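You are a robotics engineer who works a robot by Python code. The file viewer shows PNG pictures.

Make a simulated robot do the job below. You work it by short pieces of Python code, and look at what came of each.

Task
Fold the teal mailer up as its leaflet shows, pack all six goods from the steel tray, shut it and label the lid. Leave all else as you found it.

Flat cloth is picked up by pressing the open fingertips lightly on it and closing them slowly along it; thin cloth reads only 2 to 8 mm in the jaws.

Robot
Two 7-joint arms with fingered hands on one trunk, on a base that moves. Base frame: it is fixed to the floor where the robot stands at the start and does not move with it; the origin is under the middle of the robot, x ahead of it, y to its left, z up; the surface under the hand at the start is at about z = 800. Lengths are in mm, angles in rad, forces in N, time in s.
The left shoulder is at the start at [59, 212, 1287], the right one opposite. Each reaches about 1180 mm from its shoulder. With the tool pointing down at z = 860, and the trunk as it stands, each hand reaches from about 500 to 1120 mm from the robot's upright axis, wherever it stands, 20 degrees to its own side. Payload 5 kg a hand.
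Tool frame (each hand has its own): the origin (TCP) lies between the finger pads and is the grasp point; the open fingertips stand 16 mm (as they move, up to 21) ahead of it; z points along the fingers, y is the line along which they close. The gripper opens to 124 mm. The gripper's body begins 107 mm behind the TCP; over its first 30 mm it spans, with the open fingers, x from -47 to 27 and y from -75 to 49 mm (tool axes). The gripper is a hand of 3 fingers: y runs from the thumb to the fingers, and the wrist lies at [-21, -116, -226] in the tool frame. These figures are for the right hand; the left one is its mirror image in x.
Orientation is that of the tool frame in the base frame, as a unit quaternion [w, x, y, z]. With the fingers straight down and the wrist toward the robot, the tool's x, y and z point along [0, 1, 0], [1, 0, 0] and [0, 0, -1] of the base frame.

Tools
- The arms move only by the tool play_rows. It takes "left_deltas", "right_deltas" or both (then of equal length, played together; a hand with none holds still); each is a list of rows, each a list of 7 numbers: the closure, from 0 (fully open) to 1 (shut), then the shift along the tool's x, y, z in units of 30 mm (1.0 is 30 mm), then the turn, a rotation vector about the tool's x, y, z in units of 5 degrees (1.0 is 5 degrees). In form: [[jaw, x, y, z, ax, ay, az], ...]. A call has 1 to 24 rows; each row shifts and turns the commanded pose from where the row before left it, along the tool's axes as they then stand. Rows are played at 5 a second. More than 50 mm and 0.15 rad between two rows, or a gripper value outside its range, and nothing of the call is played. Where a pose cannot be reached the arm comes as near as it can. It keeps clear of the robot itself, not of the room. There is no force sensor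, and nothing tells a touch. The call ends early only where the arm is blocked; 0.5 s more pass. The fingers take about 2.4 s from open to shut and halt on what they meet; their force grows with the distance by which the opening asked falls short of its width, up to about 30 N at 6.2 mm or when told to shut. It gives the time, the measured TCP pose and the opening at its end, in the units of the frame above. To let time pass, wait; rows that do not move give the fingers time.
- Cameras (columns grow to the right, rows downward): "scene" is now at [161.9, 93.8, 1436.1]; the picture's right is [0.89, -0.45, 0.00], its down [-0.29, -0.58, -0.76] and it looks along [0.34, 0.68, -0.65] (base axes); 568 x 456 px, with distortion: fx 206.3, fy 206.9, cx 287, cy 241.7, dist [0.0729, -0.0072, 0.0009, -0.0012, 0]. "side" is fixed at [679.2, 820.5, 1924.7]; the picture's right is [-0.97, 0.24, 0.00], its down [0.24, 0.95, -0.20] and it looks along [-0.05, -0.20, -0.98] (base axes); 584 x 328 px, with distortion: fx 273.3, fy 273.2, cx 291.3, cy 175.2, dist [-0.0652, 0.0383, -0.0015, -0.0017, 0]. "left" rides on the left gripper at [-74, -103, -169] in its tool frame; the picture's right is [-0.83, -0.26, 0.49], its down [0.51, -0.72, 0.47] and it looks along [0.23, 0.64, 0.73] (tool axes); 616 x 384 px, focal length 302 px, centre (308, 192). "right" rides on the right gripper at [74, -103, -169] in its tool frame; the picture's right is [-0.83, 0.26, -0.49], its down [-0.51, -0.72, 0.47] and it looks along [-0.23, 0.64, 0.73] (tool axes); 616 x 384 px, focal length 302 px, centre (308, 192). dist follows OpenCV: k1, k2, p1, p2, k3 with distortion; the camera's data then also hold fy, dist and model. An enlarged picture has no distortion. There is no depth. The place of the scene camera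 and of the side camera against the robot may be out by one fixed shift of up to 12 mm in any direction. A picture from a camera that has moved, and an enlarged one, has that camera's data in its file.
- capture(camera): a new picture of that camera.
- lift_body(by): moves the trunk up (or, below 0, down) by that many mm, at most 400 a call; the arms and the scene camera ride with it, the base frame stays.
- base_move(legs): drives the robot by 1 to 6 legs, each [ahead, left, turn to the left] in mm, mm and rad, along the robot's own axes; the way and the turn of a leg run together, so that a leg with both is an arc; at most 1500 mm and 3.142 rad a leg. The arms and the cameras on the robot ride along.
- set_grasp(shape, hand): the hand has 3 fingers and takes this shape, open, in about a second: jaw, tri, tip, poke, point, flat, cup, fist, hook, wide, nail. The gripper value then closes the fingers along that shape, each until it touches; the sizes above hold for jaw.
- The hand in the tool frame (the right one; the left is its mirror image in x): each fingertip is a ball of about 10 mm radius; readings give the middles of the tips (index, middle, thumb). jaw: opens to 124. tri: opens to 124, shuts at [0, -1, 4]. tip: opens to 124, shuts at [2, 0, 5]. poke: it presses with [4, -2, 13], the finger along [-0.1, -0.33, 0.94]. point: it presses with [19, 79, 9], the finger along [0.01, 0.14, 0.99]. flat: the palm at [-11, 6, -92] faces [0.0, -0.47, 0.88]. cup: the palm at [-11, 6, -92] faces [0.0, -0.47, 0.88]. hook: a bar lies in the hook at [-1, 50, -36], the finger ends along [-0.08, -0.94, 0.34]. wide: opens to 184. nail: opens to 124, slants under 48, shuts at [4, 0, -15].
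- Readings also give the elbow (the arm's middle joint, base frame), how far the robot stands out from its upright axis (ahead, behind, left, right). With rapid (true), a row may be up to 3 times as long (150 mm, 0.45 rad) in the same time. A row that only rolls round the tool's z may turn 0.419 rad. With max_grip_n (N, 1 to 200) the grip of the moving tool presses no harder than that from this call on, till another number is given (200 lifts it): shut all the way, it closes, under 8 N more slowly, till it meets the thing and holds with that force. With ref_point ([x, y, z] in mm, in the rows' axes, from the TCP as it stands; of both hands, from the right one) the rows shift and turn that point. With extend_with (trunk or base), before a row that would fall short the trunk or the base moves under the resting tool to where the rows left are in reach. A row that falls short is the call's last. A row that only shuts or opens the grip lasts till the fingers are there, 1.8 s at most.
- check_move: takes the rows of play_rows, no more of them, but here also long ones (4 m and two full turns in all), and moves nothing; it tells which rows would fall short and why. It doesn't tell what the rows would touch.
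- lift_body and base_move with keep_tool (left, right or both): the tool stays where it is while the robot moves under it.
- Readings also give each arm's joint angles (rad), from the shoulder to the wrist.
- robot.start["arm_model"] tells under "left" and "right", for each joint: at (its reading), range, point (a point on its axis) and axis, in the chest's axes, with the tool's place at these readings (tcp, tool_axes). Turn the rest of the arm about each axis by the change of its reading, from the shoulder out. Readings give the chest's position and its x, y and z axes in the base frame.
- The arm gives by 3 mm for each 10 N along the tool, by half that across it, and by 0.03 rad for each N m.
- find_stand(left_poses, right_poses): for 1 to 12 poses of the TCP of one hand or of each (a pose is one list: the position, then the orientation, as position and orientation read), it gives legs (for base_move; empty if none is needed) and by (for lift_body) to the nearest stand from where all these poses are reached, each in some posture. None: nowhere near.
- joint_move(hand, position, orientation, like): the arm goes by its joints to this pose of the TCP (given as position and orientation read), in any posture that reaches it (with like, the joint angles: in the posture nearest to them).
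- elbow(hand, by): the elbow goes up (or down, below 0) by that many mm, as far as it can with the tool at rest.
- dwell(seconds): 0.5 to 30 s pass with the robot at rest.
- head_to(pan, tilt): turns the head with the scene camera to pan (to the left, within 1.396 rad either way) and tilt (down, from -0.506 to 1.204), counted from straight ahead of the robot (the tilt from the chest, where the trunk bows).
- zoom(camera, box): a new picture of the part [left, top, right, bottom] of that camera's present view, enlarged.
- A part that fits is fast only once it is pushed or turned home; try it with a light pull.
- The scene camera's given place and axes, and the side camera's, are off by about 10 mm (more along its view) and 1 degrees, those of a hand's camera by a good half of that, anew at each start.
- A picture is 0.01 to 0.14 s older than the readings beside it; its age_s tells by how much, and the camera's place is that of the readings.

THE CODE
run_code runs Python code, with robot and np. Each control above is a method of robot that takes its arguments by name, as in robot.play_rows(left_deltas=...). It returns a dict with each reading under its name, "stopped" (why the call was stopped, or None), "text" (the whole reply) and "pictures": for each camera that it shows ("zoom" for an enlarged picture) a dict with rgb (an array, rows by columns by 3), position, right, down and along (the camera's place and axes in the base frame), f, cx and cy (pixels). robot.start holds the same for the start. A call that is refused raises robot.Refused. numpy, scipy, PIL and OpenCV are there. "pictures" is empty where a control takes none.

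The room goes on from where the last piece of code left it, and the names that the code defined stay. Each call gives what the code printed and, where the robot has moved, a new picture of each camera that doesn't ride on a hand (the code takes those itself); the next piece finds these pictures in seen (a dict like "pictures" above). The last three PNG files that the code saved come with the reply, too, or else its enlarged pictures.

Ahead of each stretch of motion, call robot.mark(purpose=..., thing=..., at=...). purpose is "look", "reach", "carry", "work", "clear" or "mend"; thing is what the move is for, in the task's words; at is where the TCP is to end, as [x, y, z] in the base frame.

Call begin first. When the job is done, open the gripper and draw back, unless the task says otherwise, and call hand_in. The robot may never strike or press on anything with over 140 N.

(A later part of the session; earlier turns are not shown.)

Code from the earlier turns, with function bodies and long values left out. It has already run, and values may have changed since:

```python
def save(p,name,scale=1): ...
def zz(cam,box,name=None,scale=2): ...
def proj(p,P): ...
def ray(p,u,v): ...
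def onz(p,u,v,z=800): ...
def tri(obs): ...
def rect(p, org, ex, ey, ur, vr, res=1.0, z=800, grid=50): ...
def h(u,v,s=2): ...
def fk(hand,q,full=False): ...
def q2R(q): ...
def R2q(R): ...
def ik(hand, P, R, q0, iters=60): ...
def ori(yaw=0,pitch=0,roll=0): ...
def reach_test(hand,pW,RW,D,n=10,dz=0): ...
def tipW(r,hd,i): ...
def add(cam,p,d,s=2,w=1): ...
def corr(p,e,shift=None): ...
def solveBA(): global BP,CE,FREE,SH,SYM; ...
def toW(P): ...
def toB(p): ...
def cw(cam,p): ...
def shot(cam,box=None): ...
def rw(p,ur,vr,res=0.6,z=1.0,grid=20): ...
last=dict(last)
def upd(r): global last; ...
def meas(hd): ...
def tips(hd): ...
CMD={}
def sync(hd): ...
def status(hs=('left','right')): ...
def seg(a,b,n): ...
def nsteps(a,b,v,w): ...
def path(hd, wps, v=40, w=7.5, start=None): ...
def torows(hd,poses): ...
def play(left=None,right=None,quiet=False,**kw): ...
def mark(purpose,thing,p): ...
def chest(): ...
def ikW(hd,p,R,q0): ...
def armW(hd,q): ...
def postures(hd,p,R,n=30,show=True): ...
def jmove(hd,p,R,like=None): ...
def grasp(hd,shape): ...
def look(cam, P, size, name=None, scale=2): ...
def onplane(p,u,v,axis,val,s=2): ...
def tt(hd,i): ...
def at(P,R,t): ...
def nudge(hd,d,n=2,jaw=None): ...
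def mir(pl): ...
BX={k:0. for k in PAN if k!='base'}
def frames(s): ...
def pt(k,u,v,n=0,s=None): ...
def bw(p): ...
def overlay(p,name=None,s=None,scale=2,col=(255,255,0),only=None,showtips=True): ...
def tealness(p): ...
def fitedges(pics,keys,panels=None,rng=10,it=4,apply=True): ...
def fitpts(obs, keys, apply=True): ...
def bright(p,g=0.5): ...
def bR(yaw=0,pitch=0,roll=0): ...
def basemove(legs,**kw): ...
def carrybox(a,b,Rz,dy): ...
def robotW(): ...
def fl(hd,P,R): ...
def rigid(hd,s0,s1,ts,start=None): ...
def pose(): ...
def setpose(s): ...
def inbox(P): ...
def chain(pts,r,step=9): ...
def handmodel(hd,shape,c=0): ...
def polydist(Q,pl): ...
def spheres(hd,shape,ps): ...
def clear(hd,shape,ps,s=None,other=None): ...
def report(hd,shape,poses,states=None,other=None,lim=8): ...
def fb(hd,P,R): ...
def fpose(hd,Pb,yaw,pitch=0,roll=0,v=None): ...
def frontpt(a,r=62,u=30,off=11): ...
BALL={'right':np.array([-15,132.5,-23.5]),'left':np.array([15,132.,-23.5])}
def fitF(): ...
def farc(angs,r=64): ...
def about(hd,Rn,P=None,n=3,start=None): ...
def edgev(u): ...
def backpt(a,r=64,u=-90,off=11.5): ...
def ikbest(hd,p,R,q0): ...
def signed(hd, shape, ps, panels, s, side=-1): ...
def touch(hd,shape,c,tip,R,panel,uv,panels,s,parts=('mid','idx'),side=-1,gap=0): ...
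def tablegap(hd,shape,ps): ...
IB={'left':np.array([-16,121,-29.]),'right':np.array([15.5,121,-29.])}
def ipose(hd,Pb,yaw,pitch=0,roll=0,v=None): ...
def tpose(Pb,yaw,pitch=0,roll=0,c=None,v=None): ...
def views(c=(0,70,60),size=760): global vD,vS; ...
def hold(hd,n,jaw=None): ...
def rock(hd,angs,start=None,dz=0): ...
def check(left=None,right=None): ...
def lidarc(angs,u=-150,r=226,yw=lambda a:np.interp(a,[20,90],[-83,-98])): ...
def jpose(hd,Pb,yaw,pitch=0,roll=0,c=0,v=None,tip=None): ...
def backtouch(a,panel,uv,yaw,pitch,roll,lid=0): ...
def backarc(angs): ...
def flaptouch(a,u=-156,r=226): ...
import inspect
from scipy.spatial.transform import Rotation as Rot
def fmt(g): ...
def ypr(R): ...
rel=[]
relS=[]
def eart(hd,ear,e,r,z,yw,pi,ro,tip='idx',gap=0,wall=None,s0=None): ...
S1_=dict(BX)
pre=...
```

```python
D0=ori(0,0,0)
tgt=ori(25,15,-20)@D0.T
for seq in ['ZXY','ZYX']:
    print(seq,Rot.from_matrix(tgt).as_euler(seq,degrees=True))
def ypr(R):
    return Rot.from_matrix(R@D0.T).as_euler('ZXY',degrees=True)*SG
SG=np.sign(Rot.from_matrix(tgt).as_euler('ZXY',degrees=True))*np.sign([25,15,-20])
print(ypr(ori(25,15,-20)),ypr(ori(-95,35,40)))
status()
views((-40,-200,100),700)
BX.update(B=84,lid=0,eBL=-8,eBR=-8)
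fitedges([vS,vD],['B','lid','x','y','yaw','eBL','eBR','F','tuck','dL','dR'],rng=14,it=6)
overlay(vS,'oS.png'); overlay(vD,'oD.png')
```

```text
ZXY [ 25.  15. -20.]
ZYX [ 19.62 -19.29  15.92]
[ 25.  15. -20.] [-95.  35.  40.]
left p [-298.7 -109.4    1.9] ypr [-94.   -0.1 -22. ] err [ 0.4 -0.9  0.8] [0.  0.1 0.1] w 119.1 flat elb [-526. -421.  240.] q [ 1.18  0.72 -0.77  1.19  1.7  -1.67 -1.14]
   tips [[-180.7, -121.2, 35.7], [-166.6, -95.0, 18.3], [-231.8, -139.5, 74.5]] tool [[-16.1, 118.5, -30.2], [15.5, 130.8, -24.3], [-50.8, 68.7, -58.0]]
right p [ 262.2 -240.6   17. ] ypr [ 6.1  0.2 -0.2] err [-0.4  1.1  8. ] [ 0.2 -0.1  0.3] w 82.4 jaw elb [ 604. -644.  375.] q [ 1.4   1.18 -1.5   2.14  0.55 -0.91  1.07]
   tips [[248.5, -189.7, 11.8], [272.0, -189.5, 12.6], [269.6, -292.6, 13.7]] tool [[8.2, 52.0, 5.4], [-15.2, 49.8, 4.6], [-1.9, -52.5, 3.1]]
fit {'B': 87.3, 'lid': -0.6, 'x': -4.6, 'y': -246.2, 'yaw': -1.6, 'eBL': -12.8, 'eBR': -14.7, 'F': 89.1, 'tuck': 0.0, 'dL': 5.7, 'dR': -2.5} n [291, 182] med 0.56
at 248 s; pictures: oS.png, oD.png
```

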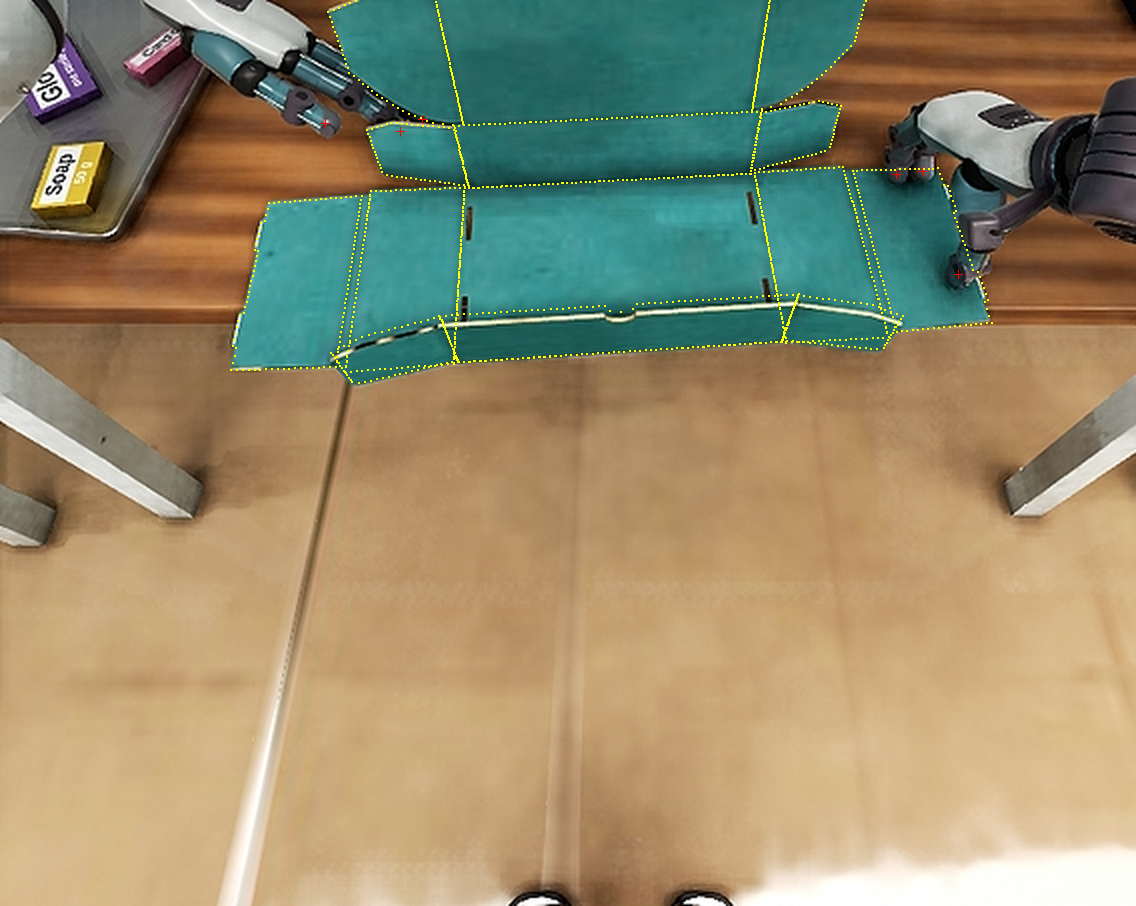

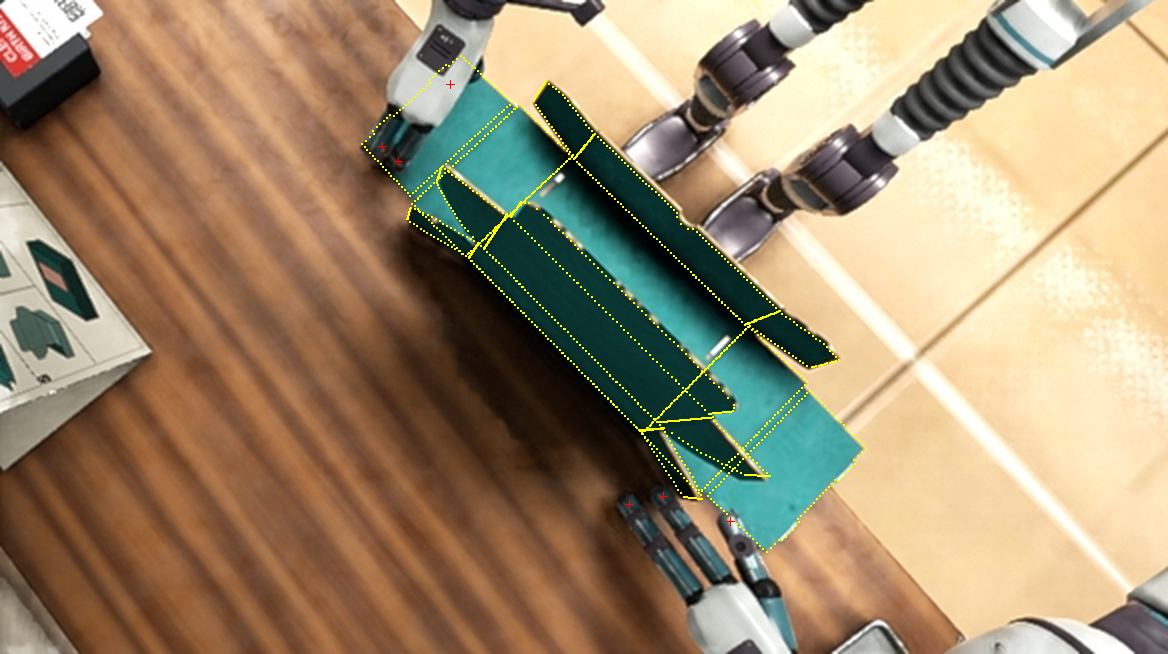

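```python
BX.update(F=85,dL=3,dR=0)
def earpath(hd,ear,spec,s0=None):
    out=[]
    for e,r,z,yw,pi,ro,tip,gap in spec:
        out.append(eart(hd,ear,e,r,z,yw,pi,ro,tip,gap,s0=s0))
    return out
def showp(hd,ps):
    prev=CMD[hd]
    for p in ps:
        P,R=p[0][0],p[0][1]
        print(np.round(inbox(P),1),'idx',np.round(inbox(P+R@IB[hd]),0),'mid',np.round(inbox(P+R@BALL[hd]),0),'step',round(float(np.linalg.norm(P-prev[0])),1),round(float(np.degrees(np.linalg.norm(Rot.from_matrix(prev[1].T@R).as_rotvec()))),1),fmt(p[2]))
        prev=(P,R)
specBL=[(-8,60,38,-91,0,-22,'idx',0),(10,62,38,-90,0,-22,'idx',0),(27,65,39,-89,0,-22,'idx',0),(44,68,39,-88,0,-22,'idx',0),(60,71,39,-87,0,-22,'idx',0),
        (76,50,22,-86,0,-22,'mid',0),(92,57,22,-86,0,-20,'mid',0),(108,61,22,-86,0,-18,'mid',0),(124,62,22,-86,0,-16,'mid',0),(139,62,22,-86,0,-14,'mid',0),(152,62,22,-86,0,-14,'mid',0),(162,62,22,-86,0,-14,'mid',0)]
eBL=earpath('left','eBL',specBL); showp('left',eBL)
report('left','flat',[p[0] for p in eBL],[p[1] for p in eBL],lim=14)
print(check(left=[p[0] for p in eBL]))
```

```text
[-303.3  108.4    5.1] idx [-182.  102.   38.] mid [-171.  129.   21.] step 21.8 1.4 {'palm': 59.0, 'wrist': 175.4, 'cam': 226.8, 'mid': 27.8, 'idx': -0.0, 'th': 19.7}
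[-308.6   87.7    6. ] idx [-188.   84.   39.] mid [-177.  110.   22.] step 21.4 1.0 {'palm': 65.4, 'wrist': 181.7, 'cam': 232.6, 'mid': 24.2, 'idx': -0.0, 'th': 28.1}
[-309.1   66.3    7.9] idx [-188.   64.   41.] mid [-178.   91.   24.] step 21.5 1.0 {'palm': 72.4, 'wrist': 188.7, 'cam': 239.2, 'mid': 18.9, 'idx': -0.0, 'th': 34.7}
[-303.4   44.7    8.9] idx [-182.   45.   42.] mid [-172.   72.   25.] step 22.4 1.0 {'palm': 77.7, 'wrist': 194.2, 'cam': 245.2, 'mid': 12.1, 'idx': 0.0, 'th': 41.4}
[-292.5   25.7    9.7] idx [-171.   28.   43.] mid [-162.   55.   26.] step 21.9 1.0 {'palm': 80.9, 'wrist': 197.1, 'cam': 250.1, 'mid': 4.8, 'idx': -0.0, 'th': 47.4}
[-280.4    5.1    8.9] idx [-159.   10.   42.] mid [-150.   37.   25.] step 23.8 1.0 {'palm': 82.8, 'wrist': 195.7, 'cam': 256.7, 'mid': 0.0, 'idx': 2.9, 'th': 57.5}
[-266.7   -6.6    8.7] idx [-146.   -3.   41.] mid [-137.   25.   26.] step 18.1 2.0 {'palm': 84.3, 'wrist': 190.5, 'cam': 261.9, 'mid': 0.0, 'idx': 14.3, 'th': 68.9}
[-248.9  -10.8    8.2] idx [-128.   -9.   41.] mid [-119.   20.   26.] step 18.2 2.0 {'palm': 75.5, 'wrist': 175.7, 'cam': 261.2, 'mid': -0.0, 'idx': 23.2, 'th': 76.7}
[-231.1   -6.8    7.3] idx [-110.   -6.   40.] mid [-101.   23.   26.] step 18.2 2.0 {'palm': 61.7, 'wrist': 160.1, 'cam': 250.2, 'mid': -0.0, 'idx': 25.4, 'th': 84.6}
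[-216.5    2.3    6.2] idx [-95.   2.  38.] mid [-86.  32.  25.] step 17.3 2.0 {'palm': 49.5, 'wrist': 146.8, 'cam': 236.6, 'mid': 0.0, 'idx': 28.4, 'th': 84.9}
[-205.9   12.6    5.7] idx [-85.  13.  38.] mid [-76.  42.  25.] step 14.8 0.0 {'palm': 28.7, 'wrist': 136.3, 'cam': 223.7, 'mid': -0.0, 'idx': 30.4, 'th': 82.1}
[-199.5   22.1    5.3] idx [-78.  22.  37.] mid [-69.  52.  24.] step 11.4 0.0 {'palm': 18.7, 'wrist': 130.2, 'cam': 214.6, 'mid': 0.0, 'idx': 30.9, 'th': 77.0}
left 12 rows: palm-dL -1@11, idx-eBL 0@0, mid-eBL 0@8, mid-table 9@0, mid-dL 9@11, mid-base 10@11, mid-SL 11@3, mid-B 12@11
True
at 248 s; pictures: scene, side
```

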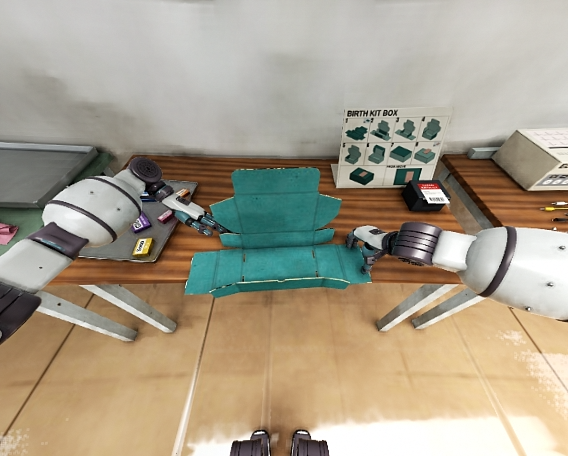

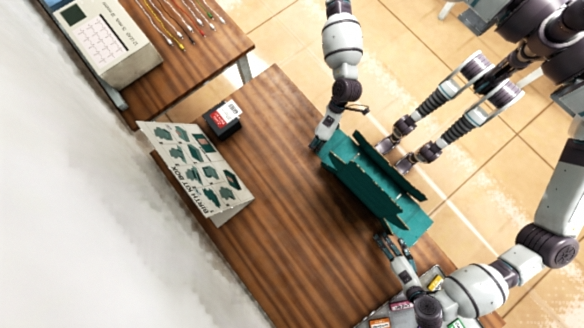

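```python
specBL=[(-8,60,38,-91,0,-22,'idx',0),(10,62,38,-90,0,-22,'idx',0),(27,65,39,-89,0,-22,'idx',0),(44,68,39,-88,0,-22,'idx',0),(60,71,39,-87,0,-22,'idx',0),
        (76,50,22,-86,0,-22,'mid',0),(92,57,22,-85,0,-20,'mid',0),(108,61,22,-83,0,-17,'mid',0),(124,62,22,-81,0,-14,'mid',0),(139,62,22,-79,0,-11,'mid',0),(152,62,22,-77,0,-8,'mid',0),(162,62,22,-76,0,-6,'mid',0)]
eBL=earpath('left','eBL',specBL)
report('left','flat',[p[0] for p in eBL],[p[1] for p in eBL],lim=14)
if check(left=[p[0] for p in eBL]):
    mark('work','left back ear of the teal mailer',eBL[-1][0][0])
    play(left=[p[0] for p in eBL])
    views((-80,-200,60),520)
    BX.update(eBL=155)
    fitedges([vS,vD],['B','x','y','yaw','eBL'],rng=12,it=6)
    overlay(vS,'oS.png'); overlay(vD,'oD.png')
```

```text
left 12 rows: idx-eBL 0@0, mid-eBL 0@9, mid-table 9@0, mid-base 10@11, mid-SL 11@3
left p [-198.6 -239.2    4.5] ypr [-77.8   0.2  -5.7] err [-0.8 -0.5  1.8] [ 0.3 -0.2 -0.2] w 119.1 flat elb [-618. -551.  226.] q [ 0.82  0.95 -0.7   1.94  1.43 -1.12 -0.61]
   tips [[-80.3, -226.4, 36.7], [-74.2, -194.9, 28.6], [-122.2, -268.5, 67.6]] tool [[-15.6, 118.4, -30.3], [14.6, 131.0, -25.1], [-50.8, 68.7, -58.0]]
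fit {'B': 87.9, 'x': -4.9, 'y': -247.0, 'yaw': -1.7, 'eBL': 189.0} n [188, 96] med 0.36
at 251 s; pictures: scene, side, oS.png, oD.png
```

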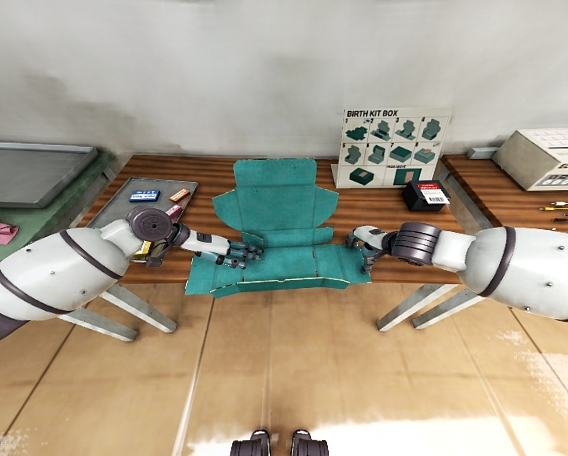

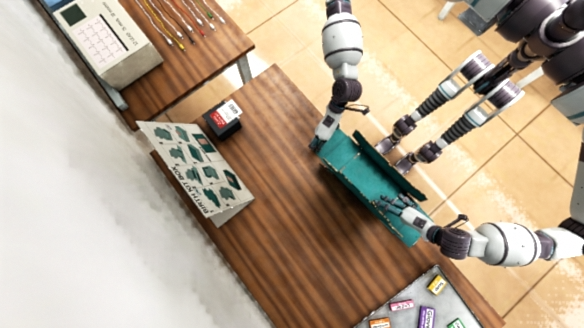

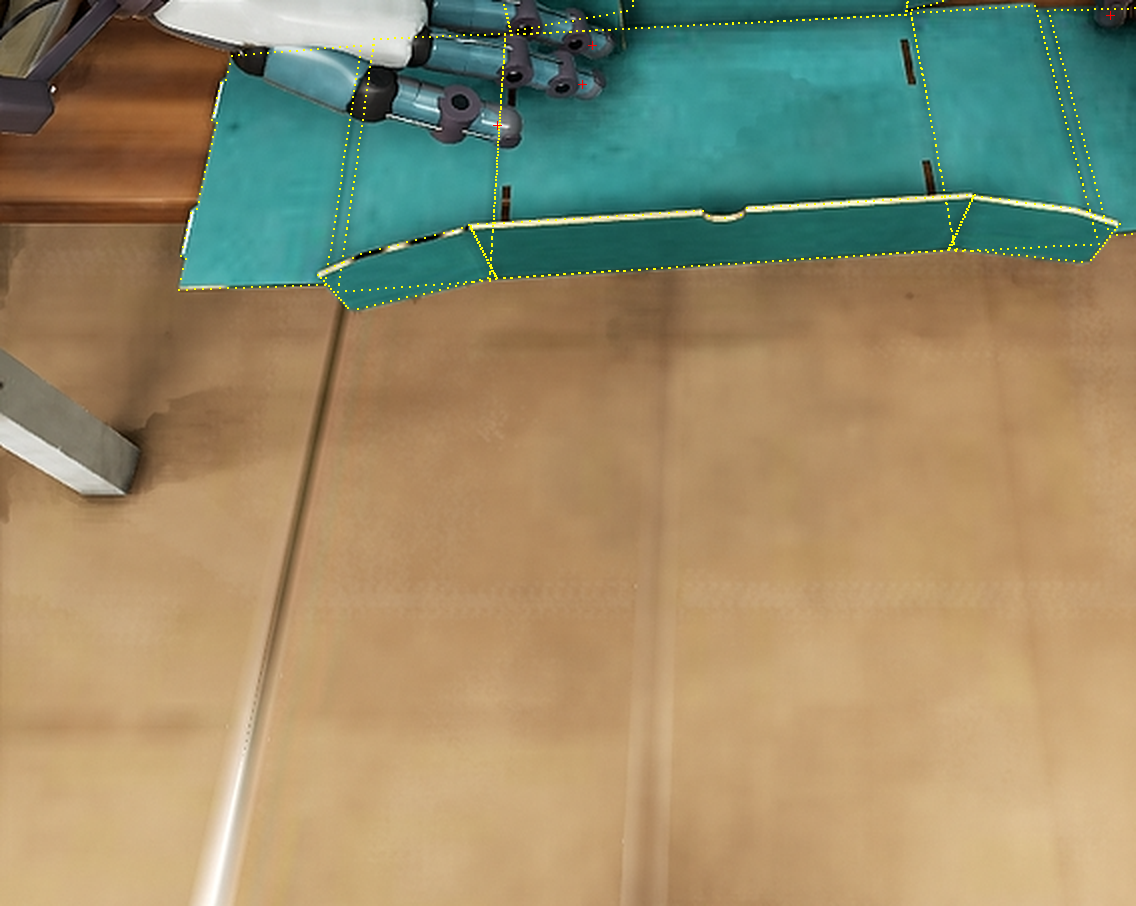

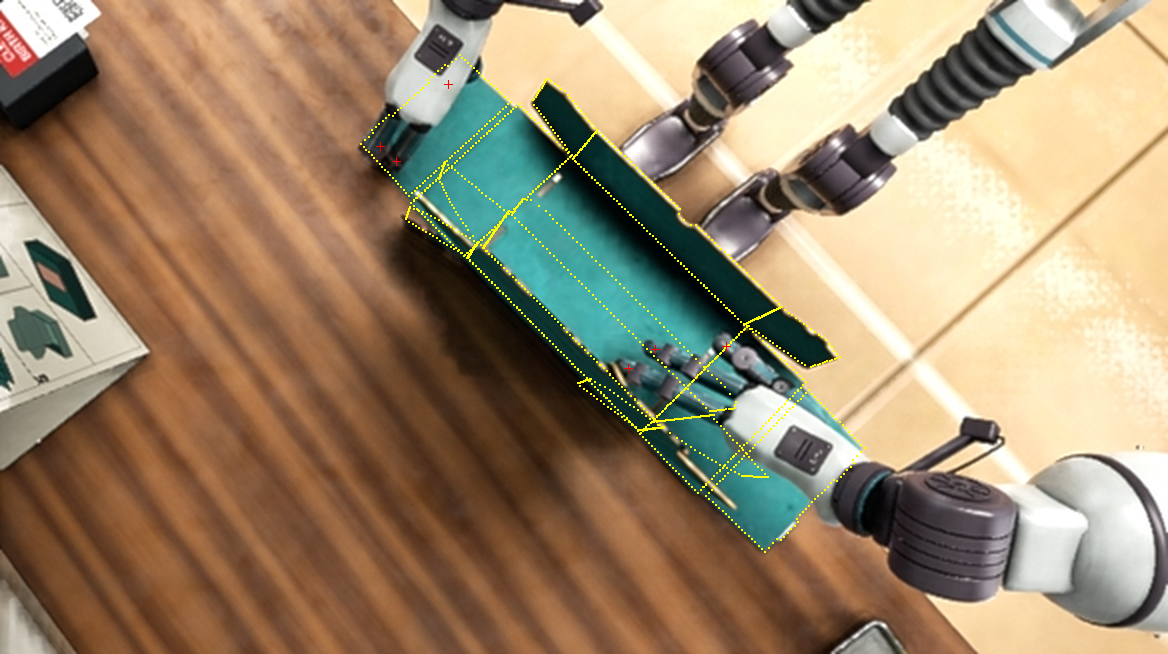

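```python
vS=look('scene',(-40,-170,110),520,'vS.png') if False else vS
views((-40,-130,130),560)
BX.update(B=76,eBL=156)
fitedges([vS,vD],['B','lid','x','y','yaw'],rng=14,it=6)
fitedges([vS,vD],['eBL'],panels=['eBL'],rng=8,it=4,apply=False)
overlay(vS,'oS.png'); overlay(vD,'oD.png')
```

```text
fit {'B': 72.2, 'lid': 10.3, 'x': -5.2, 'y': -246.8, 'yaw': -1.5} n [293, 228] med 0.7
fit {'eBL': 156.0} n [4, 10] med 0.2
at 251 s; pictures: oS.png, oD.png
```

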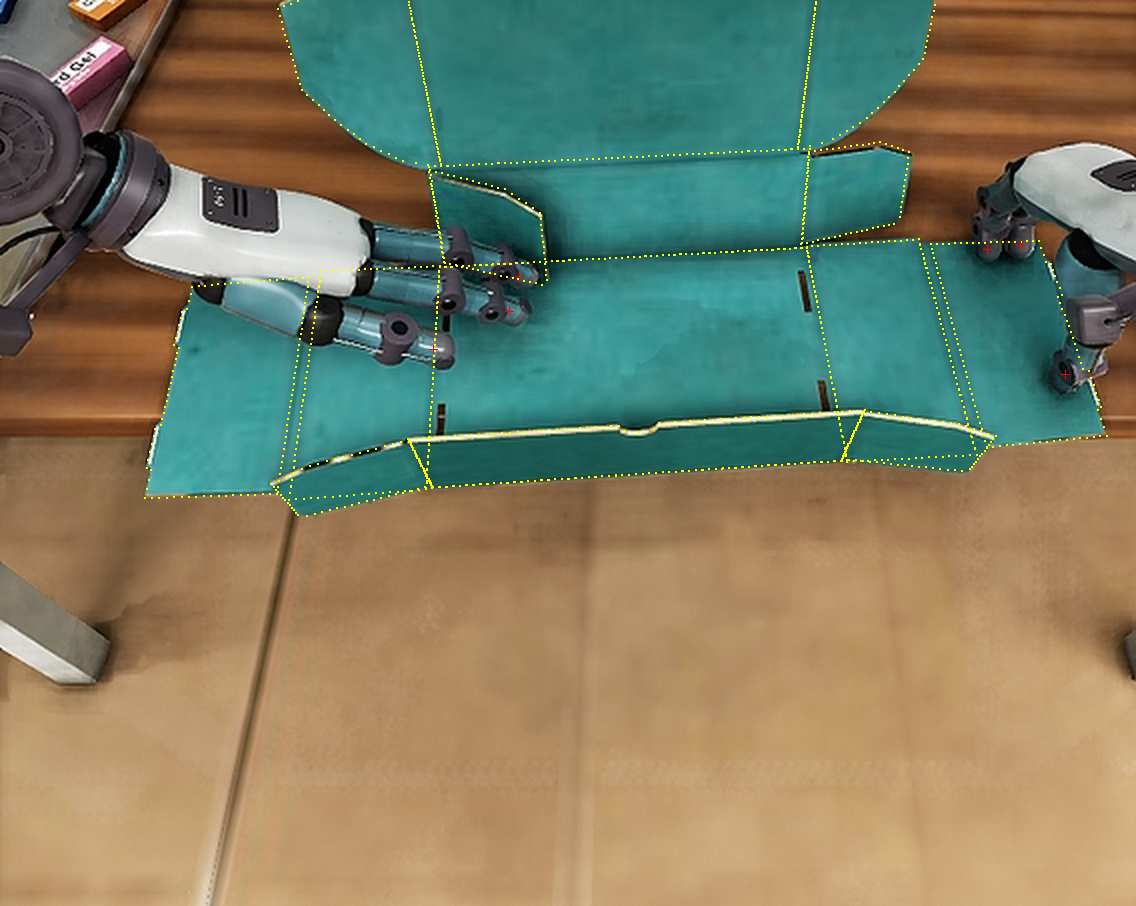

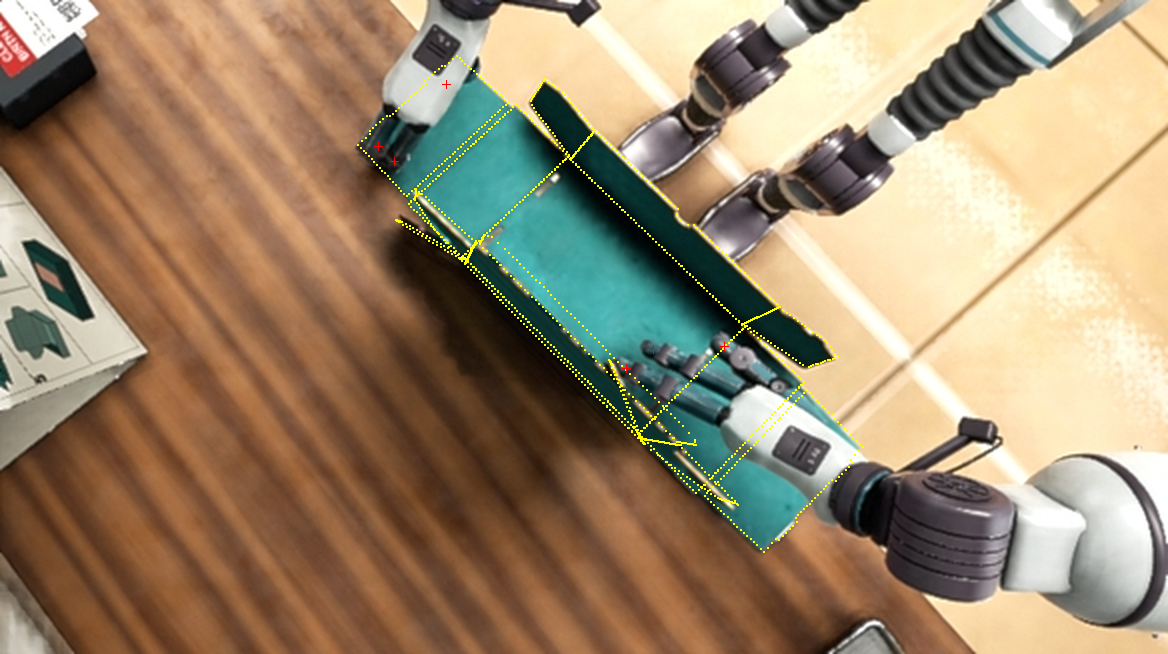

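```python
BX.update(B=87,lid=0,eBL=86)
print([np.round(j['range'],2) for j in robot.start['arm_model']['left']['joints']] if 'joints' in robot.start['arm_model']['left'] else robot.start['arm_model']['left'])
back=earpath('left','eBL',[(140,62,22,-79,0,-10,'mid',0),(112,62,22,-82,0,-14,'mid',0),(84,60,22,-84,0,-17,'mid',0)])
preF=eart('left','eFL',-10,60,24,-86,0,-18,'mid',gap=8)
way=path('left',[fpose('left',(-190,-10,28),-85,0,-18),fpose('left',(-224,-70,28),-86,0,-18),fpose('left',(-222,-112,27),-86,0,-18),preF[0]],v=34,start=back[-1][0])
ps=[b[0] for b in back]+way
report('left','flat',ps,[b[1] for b in back]+[BX]*len(way),lim=12)
for p in ps: print(np.round(inbox(p[0]+p[1]@BALL['left']),0))
print(check(left=ps))
```

```text
{'at': [-0.01484, 0.83811, 0.78208, 2.03715, 1.09013, -1.39626, -0.08796], 'range': [[-1.15192, 2.96706], [-0.40143, 2.56563], [-2.56563, 2.56563], [0.03491, 2.51327], [-2.86234, 2.86234], [-2.00713, 2.00713], [-3.00197, 3.00197]], 'point': [[20.0, 128.0, 0.0], [20.0, 211.7, 0.0], [18.6, 318.4, -96.0], [41.0, 584.3, -301.5], [143.4, 628.0, -207.4], [337.1, 654.1, 20.6], [384.6, 654.1, -7.2]], 'axis': [[0.0, -1.0, 0.0], [0.9999, 0.0, -0.0148], [0.0099, -0.7434, 0.6688], [0.6968, -0.4745, -0.5378], [-0.6451, -0.0868, -0.7592], [0.0442, -0.9961, 0.0763], [-0.8633, 0.0004, 0.5047]], 'slides': [False, False, False, False, False, False, False], 'tcp': [530.9, 632.6, -142.8], 'tool_axes': [[0.0002, 1.0, -0.0005], [0.9226, 0.0001, 0.3857], [0.3857, -0.0005, -0.9226]]}
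left 11 rows: mid-eBL 0@1, mid-eFL 8@10, idx-eBL 10@2, mid-base 11@0, mid-SL 12@2
[-86.  32.  26.]
[-114.   20.   26.]
[-145.   24.   26.]
[-167.    7.   27.]
[-190.  -10.   28.]
[-207.  -40.   28.]
[-224.  -70.   28.]
[-223.  -91.   28.]
[-222. -112.   27.]
[-200. -118.   24.]
[-178. -124.   21.]
True
at 251 s; pictures: scene, side
```

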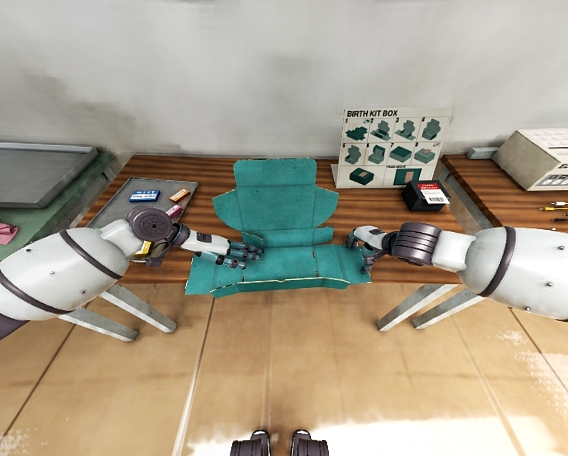

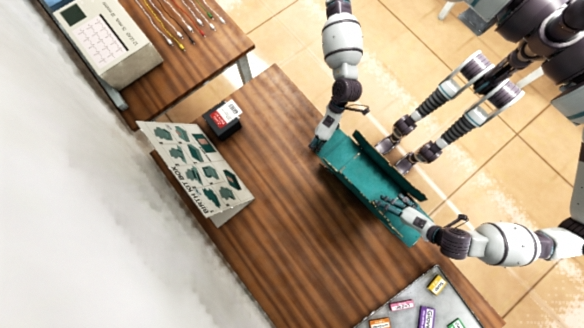

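```python
upd(robot.dwell(seconds=2))
mark('reach','left front ear of the teal mailer',ps[-1][0])
play(left=ps)
views((-40,-130,130),560)
BX.update(B=86,eBL=84,lid=0)
fitedges([vS,vD],['B','x','y','yaw'],rng=12,it=6)
fitedges([vS,vD],['eBL'],panels=['eBL'],rng=10,it=4)
overlay(vS,'oS.png'); overlay(vD,'oD.png')
```

```text
left p [-315.3 -394.     2.9] ypr [-87.4   0.  -17.9] err [ 2.2 -0.8 -0.7] [ 0.1 -0.   0.1] w 119.1 flat elb [-706. -636.  336.] q [ 0.54  1.28 -0.61  2.06  1.81 -1.11 -0.92]
   tips [[-196.8, -394.2, 36.6], [-185.2, -365.6, 21.3], [-245.3, -421.4, 73.7]] tool [[-15.6, 118.4, -30.3], [15.8, 131.3, -24.3], [-50.8, 68.7, -58.0]]
fit {'B': 76.2, 'x': -4.6, 'y': -246.8, 'yaw': -1.6} n [288, 131] med 0.63
fit {'eBL': 88.0} n [12] med 0.15
at 256 s; pictures: scene, side, oS.png, oD.png
```

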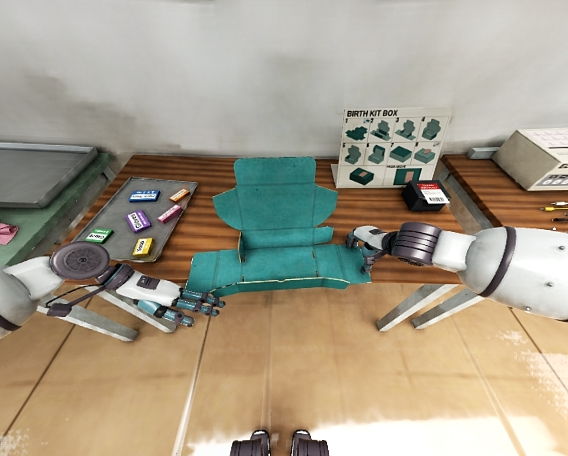

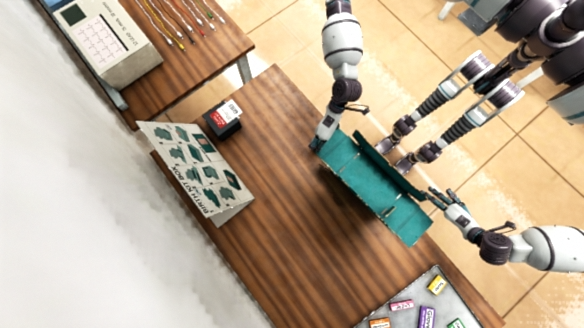

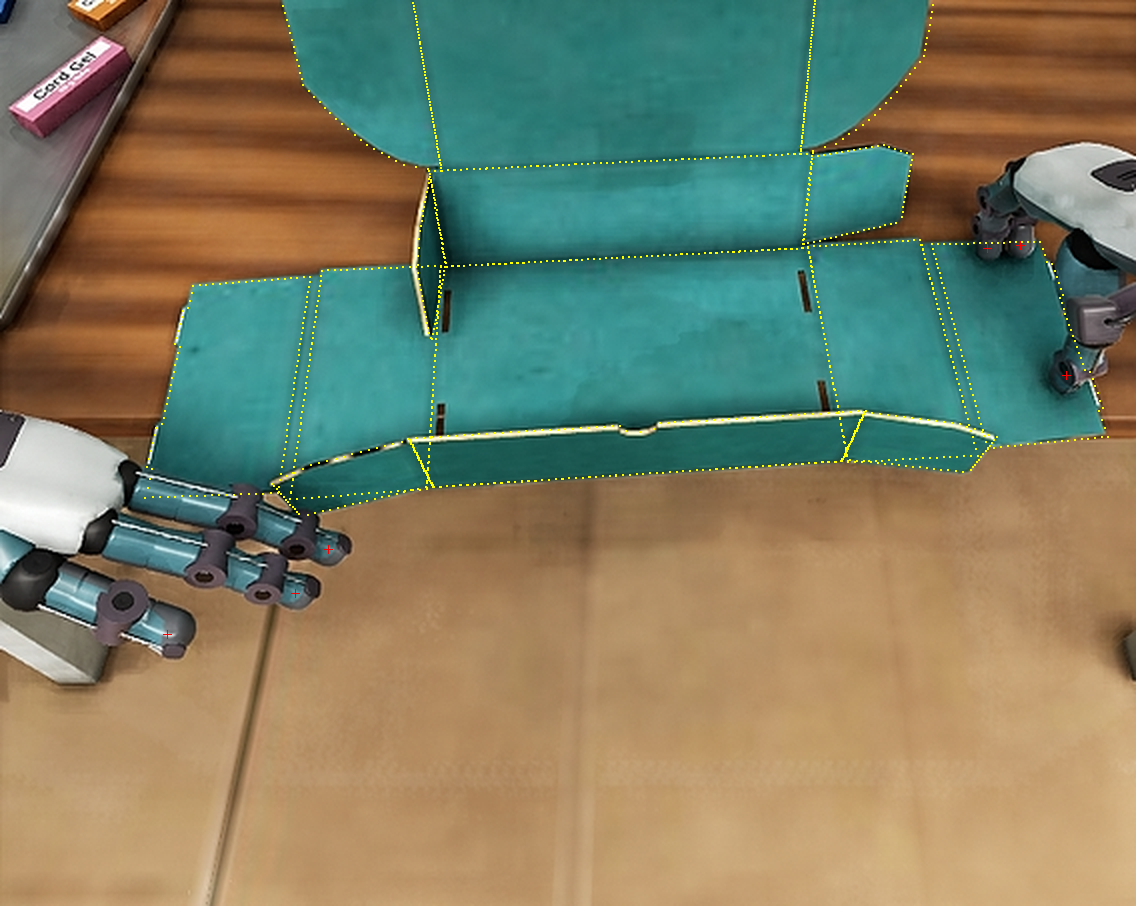

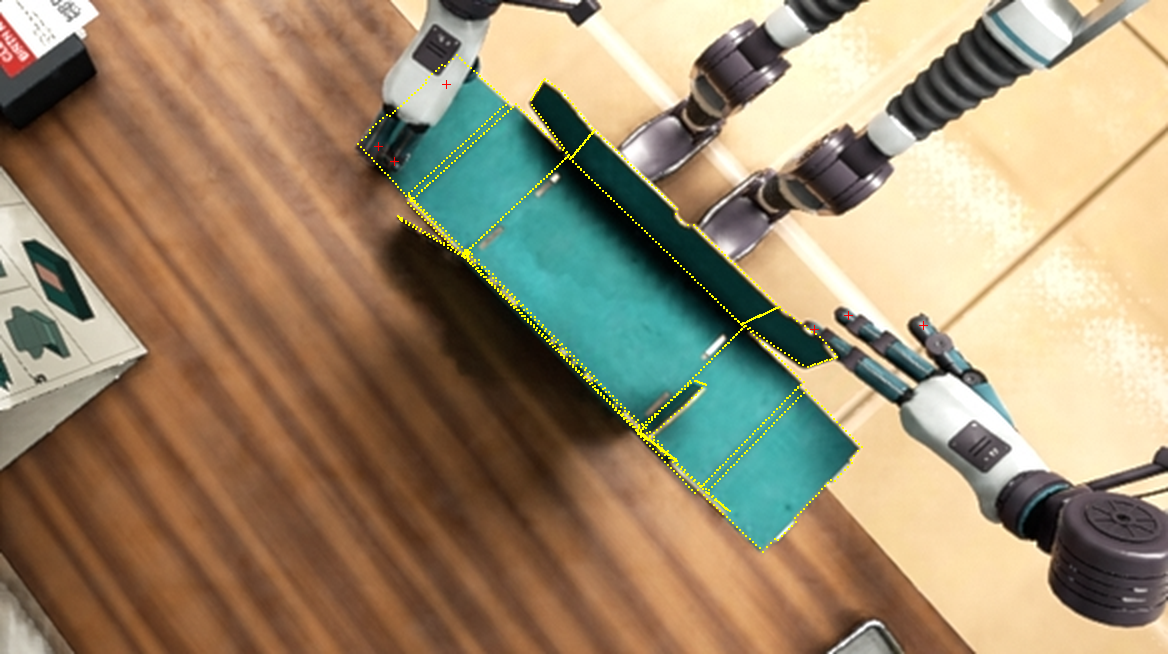

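```python
BX.update(B=77)
specFL=[(-6,60,24,-86,0,-18,'mid',0),(12,61,24,-87,0,-18,'mid',0),(30,62,24,-88,0,-18,'mid',0),(48,63,23,-89,0,-18,'mid',0),(66,64,22,-90,0,-18,'mid',0),
        (84,66,20,-92,0,-17,'mid',0),(100,67,19,-94,0,-16,'mid',0),(114,44,30,-97,0,-14,'idx',0),(128,53,28,-100,0,-12,'idx',0),(141,60,27,-102,0,-10,'idx',0),(152,63,26,-104,0,-9,'idx',0),(162,64,26,-105,0,-8,'idx',0)]
eFL=earpath('left','eFL',specFL); showp('left',eFL)
report('left','flat',[p[0] for p in eFL],[p[1] for p in eFL],lim=14)
print(check(left=[p[0] for p in eFL]))
```

```text
[-312.2 -140.2    4.9] idx [-191. -138.   37.] mid [-182. -110.   23.] step 15.5 0.1 {'palm': 51.9, 'wrist': 163.8, 'cam': 243.2, 'mid': 0.0, 'idx': 27.1, 'th': 69.9}
[-317.8 -112.6    7.1] idx [-197. -113.   40.] mid [-187.  -84.   25.] step 28.2 1.0 {'palm': 58.5, 'wrist': 175.1, 'cam': 247.6, 'mid': -0.0, 'idx': 28.0, 'th': 71.5}
[-315.4  -88.7    9. ] idx [-194.  -91.   42.] mid [-184.  -63.   27.] step 24.2 1.0 {'palm': 63.2, 'wrist': 179.5, 'cam': 252.0, 'mid': 0.0, 'idx': 27.7, 'th': 75.0}
[-307.7  -68.7    9.5] idx [-187.  -73.   42.] mid [-176.  -45.   27.] step 21.4 1.0 {'palm': 68.9, 'wrist': 184.7, 'cam': 257.3, 'mid': -0.0, 'idx': 25.4, 'th': 81.5}
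[-294.8  -51.6    9.8] idx [-174.  -58.   42.] mid [-163.  -30.   28.] step 21.4 1.0 {'palm': 74.9, 'wrist': 190.3, 'cam': 262.0, 'mid': 0.0, 'idx': 20.9, 'th': 75.7}
[-277.8  -35.4    8.4] idx [-157.  -46.   41.] mid [-145.  -19.   27.] step 23.5 2.2 {'palm': 80.1, 'wrist': 195.2, 'cam': 260.3, 'mid': 0.0, 'idx': 15.0, 'th': 67.9}
[-259.9  -26.1    7.4] idx [-140.  -42.   40.] mid [-127.  -14.   26.] step 20.2 2.2 {'palm': 83.3, 'wrist': 197.6, 'cam': 252.5, 'mid': -0.0, 'idx': 8.8, 'th': 56.3}
[-241.   -13.6    3. ] idx [-122.  -37.   35.] mid [-107.  -10.   22.] step 23.1 3.6 {'palm': 85.0, 'wrist': 194.0, 'cam': 237.1, 'mid': 0.0, 'idx': 3.3, 'th': 44.1}
[-219.8   -3.2    1.6] idx [-102.  -34.   33.] mid [-86.  -7.  21.] step 23.6 3.6 {'palm': 78.4, 'wrist': 188.5, 'cam': 221.7, 'mid': 4.5, 'idx': -0.0, 'th': 32.0}
[-202.2   -0.     0.7] idx [-86. -36.  32.] mid [-69.  -9.  21.] step 17.9 2.8 {'palm': 72.1, 'wrist': 177.9, 'cam': 207.8, 'mid': 12.4, 'idx': -0.0, 'th': 21.5}
[-189.5   -2.4   -0.7] idx [-75. -43.  30.] mid [-57. -16.  20.] step 12.9 2.2 {'palm': 64.5, 'wrist': 167.0, 'cam': 197.2, 'mid': 17.2, 'idx': -0.0, 'th': 12.3}
[-181.3   -9.    -1.3] idx [-67. -52.  30.] mid [-49. -26.  20.] step 10.6 1.4 {'palm': 55.4, 'wrist': 156.2, 'cam': 188.7, 'mid': 20.5, 'idx': 0.0, 'th': 2.6}
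left 12 rows: mid-eBL -8@9, palm-eBL -5@10, mid-eFL 0@0, idx-eFL 0@10, th-eFL 3@11, th-F 4@11, mid-base 5@11, mid-table 7@11, mid-SL 11@1
True
at 256 s; pictures: scene, side
```

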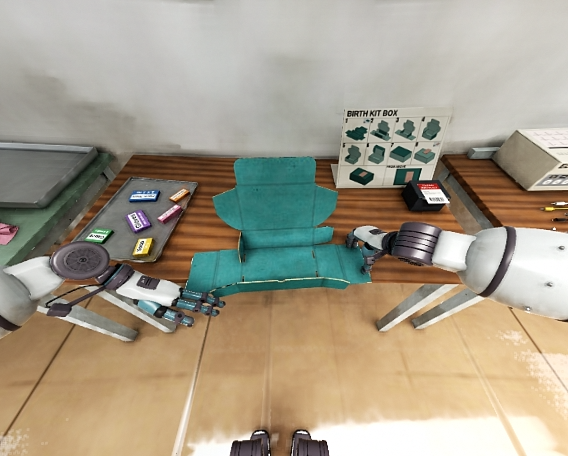

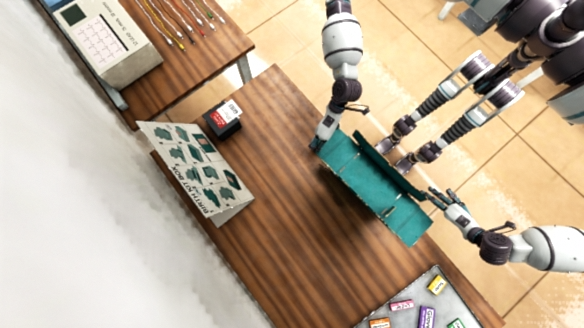

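```python
specFL=[(-6,60,24,-86,0,-18,'mid',0),(12,61,23,-86,-1,-18,'mid',0),(30,62,21,-86,-3,-18,'mid',0),(48,63,20,-87,-6,-18,'mid',0),(66,64,19,-88,-9,-18,'mid',0),
        (84,66,18,-89,-12,-18,'mid',0),(100,67,17,-90,-15,-18,'mid',0),(114,44,29,-92,-18,-18,'idx',0),(128,52,28,-94,-20,-18,'idx',0),(141,59,28,-96,-20,-18,'idx',0),(152,63,28,-97,-20,-18,'idx',0),(163,64,29,-98,-20,-18,'idx',0)]
eFL=earpath('left','eFL',specFL); showp('left',eFL)
report('left','flat',[p[0] for p in eFL],[p[1] for p in eFL],lim=14)
print(check(left=[p[0] for p in eFL]))
q=np.array(last['left_joint angles'])
for p in eFL[::3]+eFL[-1:]:
    r=ikbest('left',p[0][0],p[0][1],q); print(r)
```

```text
[-312.2 -140.2    4.9] idx [-191. -138.   37.] mid [-182. -110.   23.] step 15.5 0.1 {'palm': 51.9, 'wrist': 163.8, 'cam': 243.2, 'mid': 0.0, 'idx': 27.1, 'th': 69.9}
[-317.5 -114.7    8.4] idx [-196. -112.   39.] mid [-187.  -84.   24.] step 26.3 1.0 {'palm': 57.8, 'wrist': 174.3, 'cam': 246.7, 'mid': -0.0, 'idx': 27.6, 'th': 71.1}
[-315.1  -93.    12.9] idx [-192.  -91.   39.] mid [-184.  -62.   24.] step 22.3 2.0 {'palm': 60.7, 'wrist': 176.8, 'cam': 249.2, 'mid': 0.0, 'idx': 27.0, 'th': 73.5}
[-307.8  -73.    20.4] idx [-184.  -73.   40.] mid [-176.  -45.   24.] step 22.6 3.2 {'palm': 64.1, 'wrist': 179.8, 'cam': 252.3, 'mid': -0.0, 'idx': 23.6, 'th': 76.4}
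[-294.8  -55.9   27.7] idx [-170.  -58.   41.] mid [-162.  -30.   25.] step 22.7 3.2 {'palm': 67.4, 'wrist': 182.8, 'cam': 251.7, 'mid': 0.0, 'idx': 17.7, 'th': 68.4}
[-277.1  -42.4   34.6] idx [-152.  -46.   41.] mid [-145.  -19.   25.] step 23.3 3.2 {'palm': 70.1, 'wrist': 185.3, 'cam': 246.7, 'mid': 0.0, 'idx': 10.2, 'th': 55.6}
[-258.2  -36.    40.9] idx [-133.  -42.   41.] mid [-126.  -14.   24.] step 20.9 3.2 {'palm': 68.0, 'wrist': 182.6, 'cam': 235.9, 'mid': 0.0, 'idx': 2.6, 'th': 40.1}
[-243.2  -27.6   40.3] idx [-118.  -38.   34.] mid [-112.  -11.   16.] step 17.2 3.6 {'palm': 62.9, 'wrist': 177.4, 'cam': 220.9, 'mid': 3.8, 'idx': -0.0, 'th': 25.4}
[-226.6  -19.9   44. ] idx [-103.  -35.   33.] mid [-95.  -7.  15.] step 18.7 2.8 {'palm': 62.0, 'wrist': 176.6, 'cam': 211.6, 'mid': 9.6, 'idx': -0.0, 'th': 16.6}
[-210.1  -17.4   43.8] idx [-87. -37.  33.] mid [-78. -10.  15.] step 16.7 2.0 {'palm': 60.7, 'wrist': 172.9, 'cam': 203.3, 'mid': 15.3, 'idx': -0.0, 'th': 9.4}
[-197.8  -21.6   43.2] idx [-75. -43.  32.] mid [-66. -16.  15.] step 12.9 1.0 {'palm': 57.5, 'wrist': 165.2, 'cam': 195.8, 'mid': 19.8, 'idx': -0.0, 'th': 2.4}
[-189.6  -29.7   43.4] idx [-67. -53.  33.] mid [-58. -26.  15.] step 11.5 1.0 {'palm': 53.0, 'wrist': 156.6, 'cam': 190.4, 'mid': 21.4, 'idx': -0.0, 'th': -4.5}
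left 12 rows: mid-eBL -4@8, th-eFL -4@11, mid-base -0@10, mid-eFL 0@0, idx-eFL 0@10, mid-table 2@10, th-F 2@11, palm-eBL 8@9, mid-SL 9@2
True
(array([ 0.57,  1.26, -0.61,  2.02,  1.82, -1.15, -0.93]), np.float64(2.9894733717880235e-06), np.float64(0.4891321139344691))
(array([ 0.76,  1.11, -0.64,  1.92,  1.69, -1.37, -0.81]), np.float64(0.0008126063118560061), np.float64(0.5922665736264936))
(array([ 0.95,  0.94, -0.73,  1.9 ,  1.51, -1.57, -0.64]), np.float64(1.576522173647948e-05), np.float64(0.4342742340274326))
(array([ 1.06,  0.8 , -0.82,  1.86,  1.42, -1.69, -0.61]), np.float64(0.0008716026864835106), np.float64(0.31286198959389133))
(array([ 1.06,  0.78, -0.84,  1.89,  1.41, -1.7 , -0.59]), np.float64(1.2984297227280578e-06), np.float64(0.30427189866841675))
at 256 s; pictures: scene, side
```

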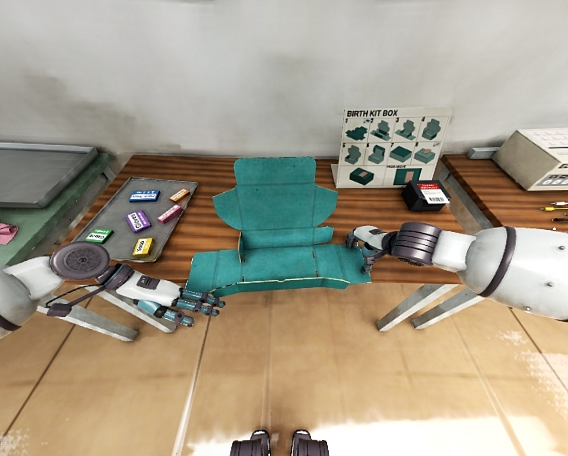

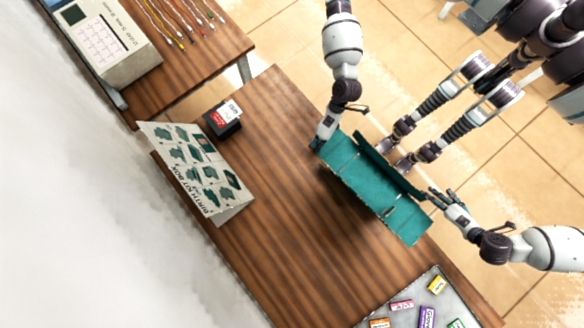

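```python
sp=spheres('left','flat',eFL[8][0])
for k in ('mid','idx','th','palm'):
    v=sp[k]
    print(k)
    try:
        print(np.round(np.c_[np.array([inbox(x) for x in v[0]]),v[1]],0))
    except Exception as e:
        print(type(v),np.shape(v)); print(np.round(np.c_[np.array([inbox(x[:3]) for x in v]),np.array(v)[:,3]],0))
for uv in [(-202,89),(-202,144),(-178,157),(-124.5,160.5)]:
    print(uv,np.round(inbox(pt('eBL',*uv)),1))
```

```text
mid
[[-143.   16.  101.   12.]
 [-139.   14.   93.   12.]
 [-135.   12.   86.   12.]
 [-131.   10.   79.   12.]
 [-127.    8.   72.   12.]
 [-123.    6.   65.   12.]
 [-119.    4.   58.   12.]
 [-115.    2.   51.   12.]
 [-111.    0.   43.   12.]
 [-108.   -2.   36.   12.]
 [-108.   -2.   36.   10.]
 [-104.   -3.   30.   10.]
 [-101.   -5.   24.   10.]
 [ -97.   -7.   18.   10.]
 [ -94.   -8.   12.   10.]]
idx
[[-146.  -12.  111.   12.]
 [-142.  -14.  104.   12.]
 [-138.  -16.   96.   12.]
 [-134.  -18.   89.   12.]
 [-130.  -20.   82.   12.]
 [-126.  -22.   74.   12.]
 [-121.  -24.   67.   12.]
 [-117.  -26.   59.   12.]
 [-113.  -28.   52.   12.]
 [-113.  -28.   52.   10.]
 [-109.  -31.   45.   10.]
 [-105.  -33.   38.   10.]
 [-101.  -35.   31.   10.]]
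th
[[-216.    4.  172.   20.]
 [-211.   -0.  167.   20.]
 [-206.   -5.  162.   20.]
 [-202.   -9.  157.   20.]
 [-197.  -13.  152.   20.]
 [-193.  -17.  147.   20.]
 [-188.  -22.  142.   20.]
 [-184.  -26.  137.   20.]
 [-179.  -30.  132.   20.]
 [-179.  -30.  132.   13.]
 [-174.  -34.  126.   13.]
 [-170.  -37.  121.   13.]
 [-165.  -41.  116.   13.]
 [-160.  -45.  110.   13.]
 [-155.  -49.  105.   13.]
 [-155.  -49.  105.   11.]
 [-151.  -51.  100.   11.]
 [-146.  -53.   95.   11.]
 [-142.  -56.   90.   11.]
 [-138.  -58.   84.   11.]]
palm
[[-153.   -3.  119.   21.]
 [-162.    2.  129.   21.]
 [-170.    6.  139.   21.]
 [-179.   10.  150.   21.]
 [-187.   15.  160.   21.]
 [-195.   19.  170.   21.]
 [-204.   23.  181.   21.]
 [-212.   27.  191.   21.]
 [-151.   20.  110.   21.]
 [-159.   23.  121.   21.]
 [-168.   27.  132.   21.]
 [-177.   30.  143.   21.]
 [-186.   33.  154.   21.]
 [-195.   36.  165.   21.]
 [-204.   40.  176.   21.]
 [-213.   43.  186.   21.]]
(-202, 89) [-127.2    7.3   26.2]
(-202, 144) [-127.2   19.7   79.8]
(-178, 157) [-126.4   46.    87.1]
(-124.5, 160.5) [-124.5   98.9   78.5]
at 256 s; pictures: none, as the robot has not moved
```

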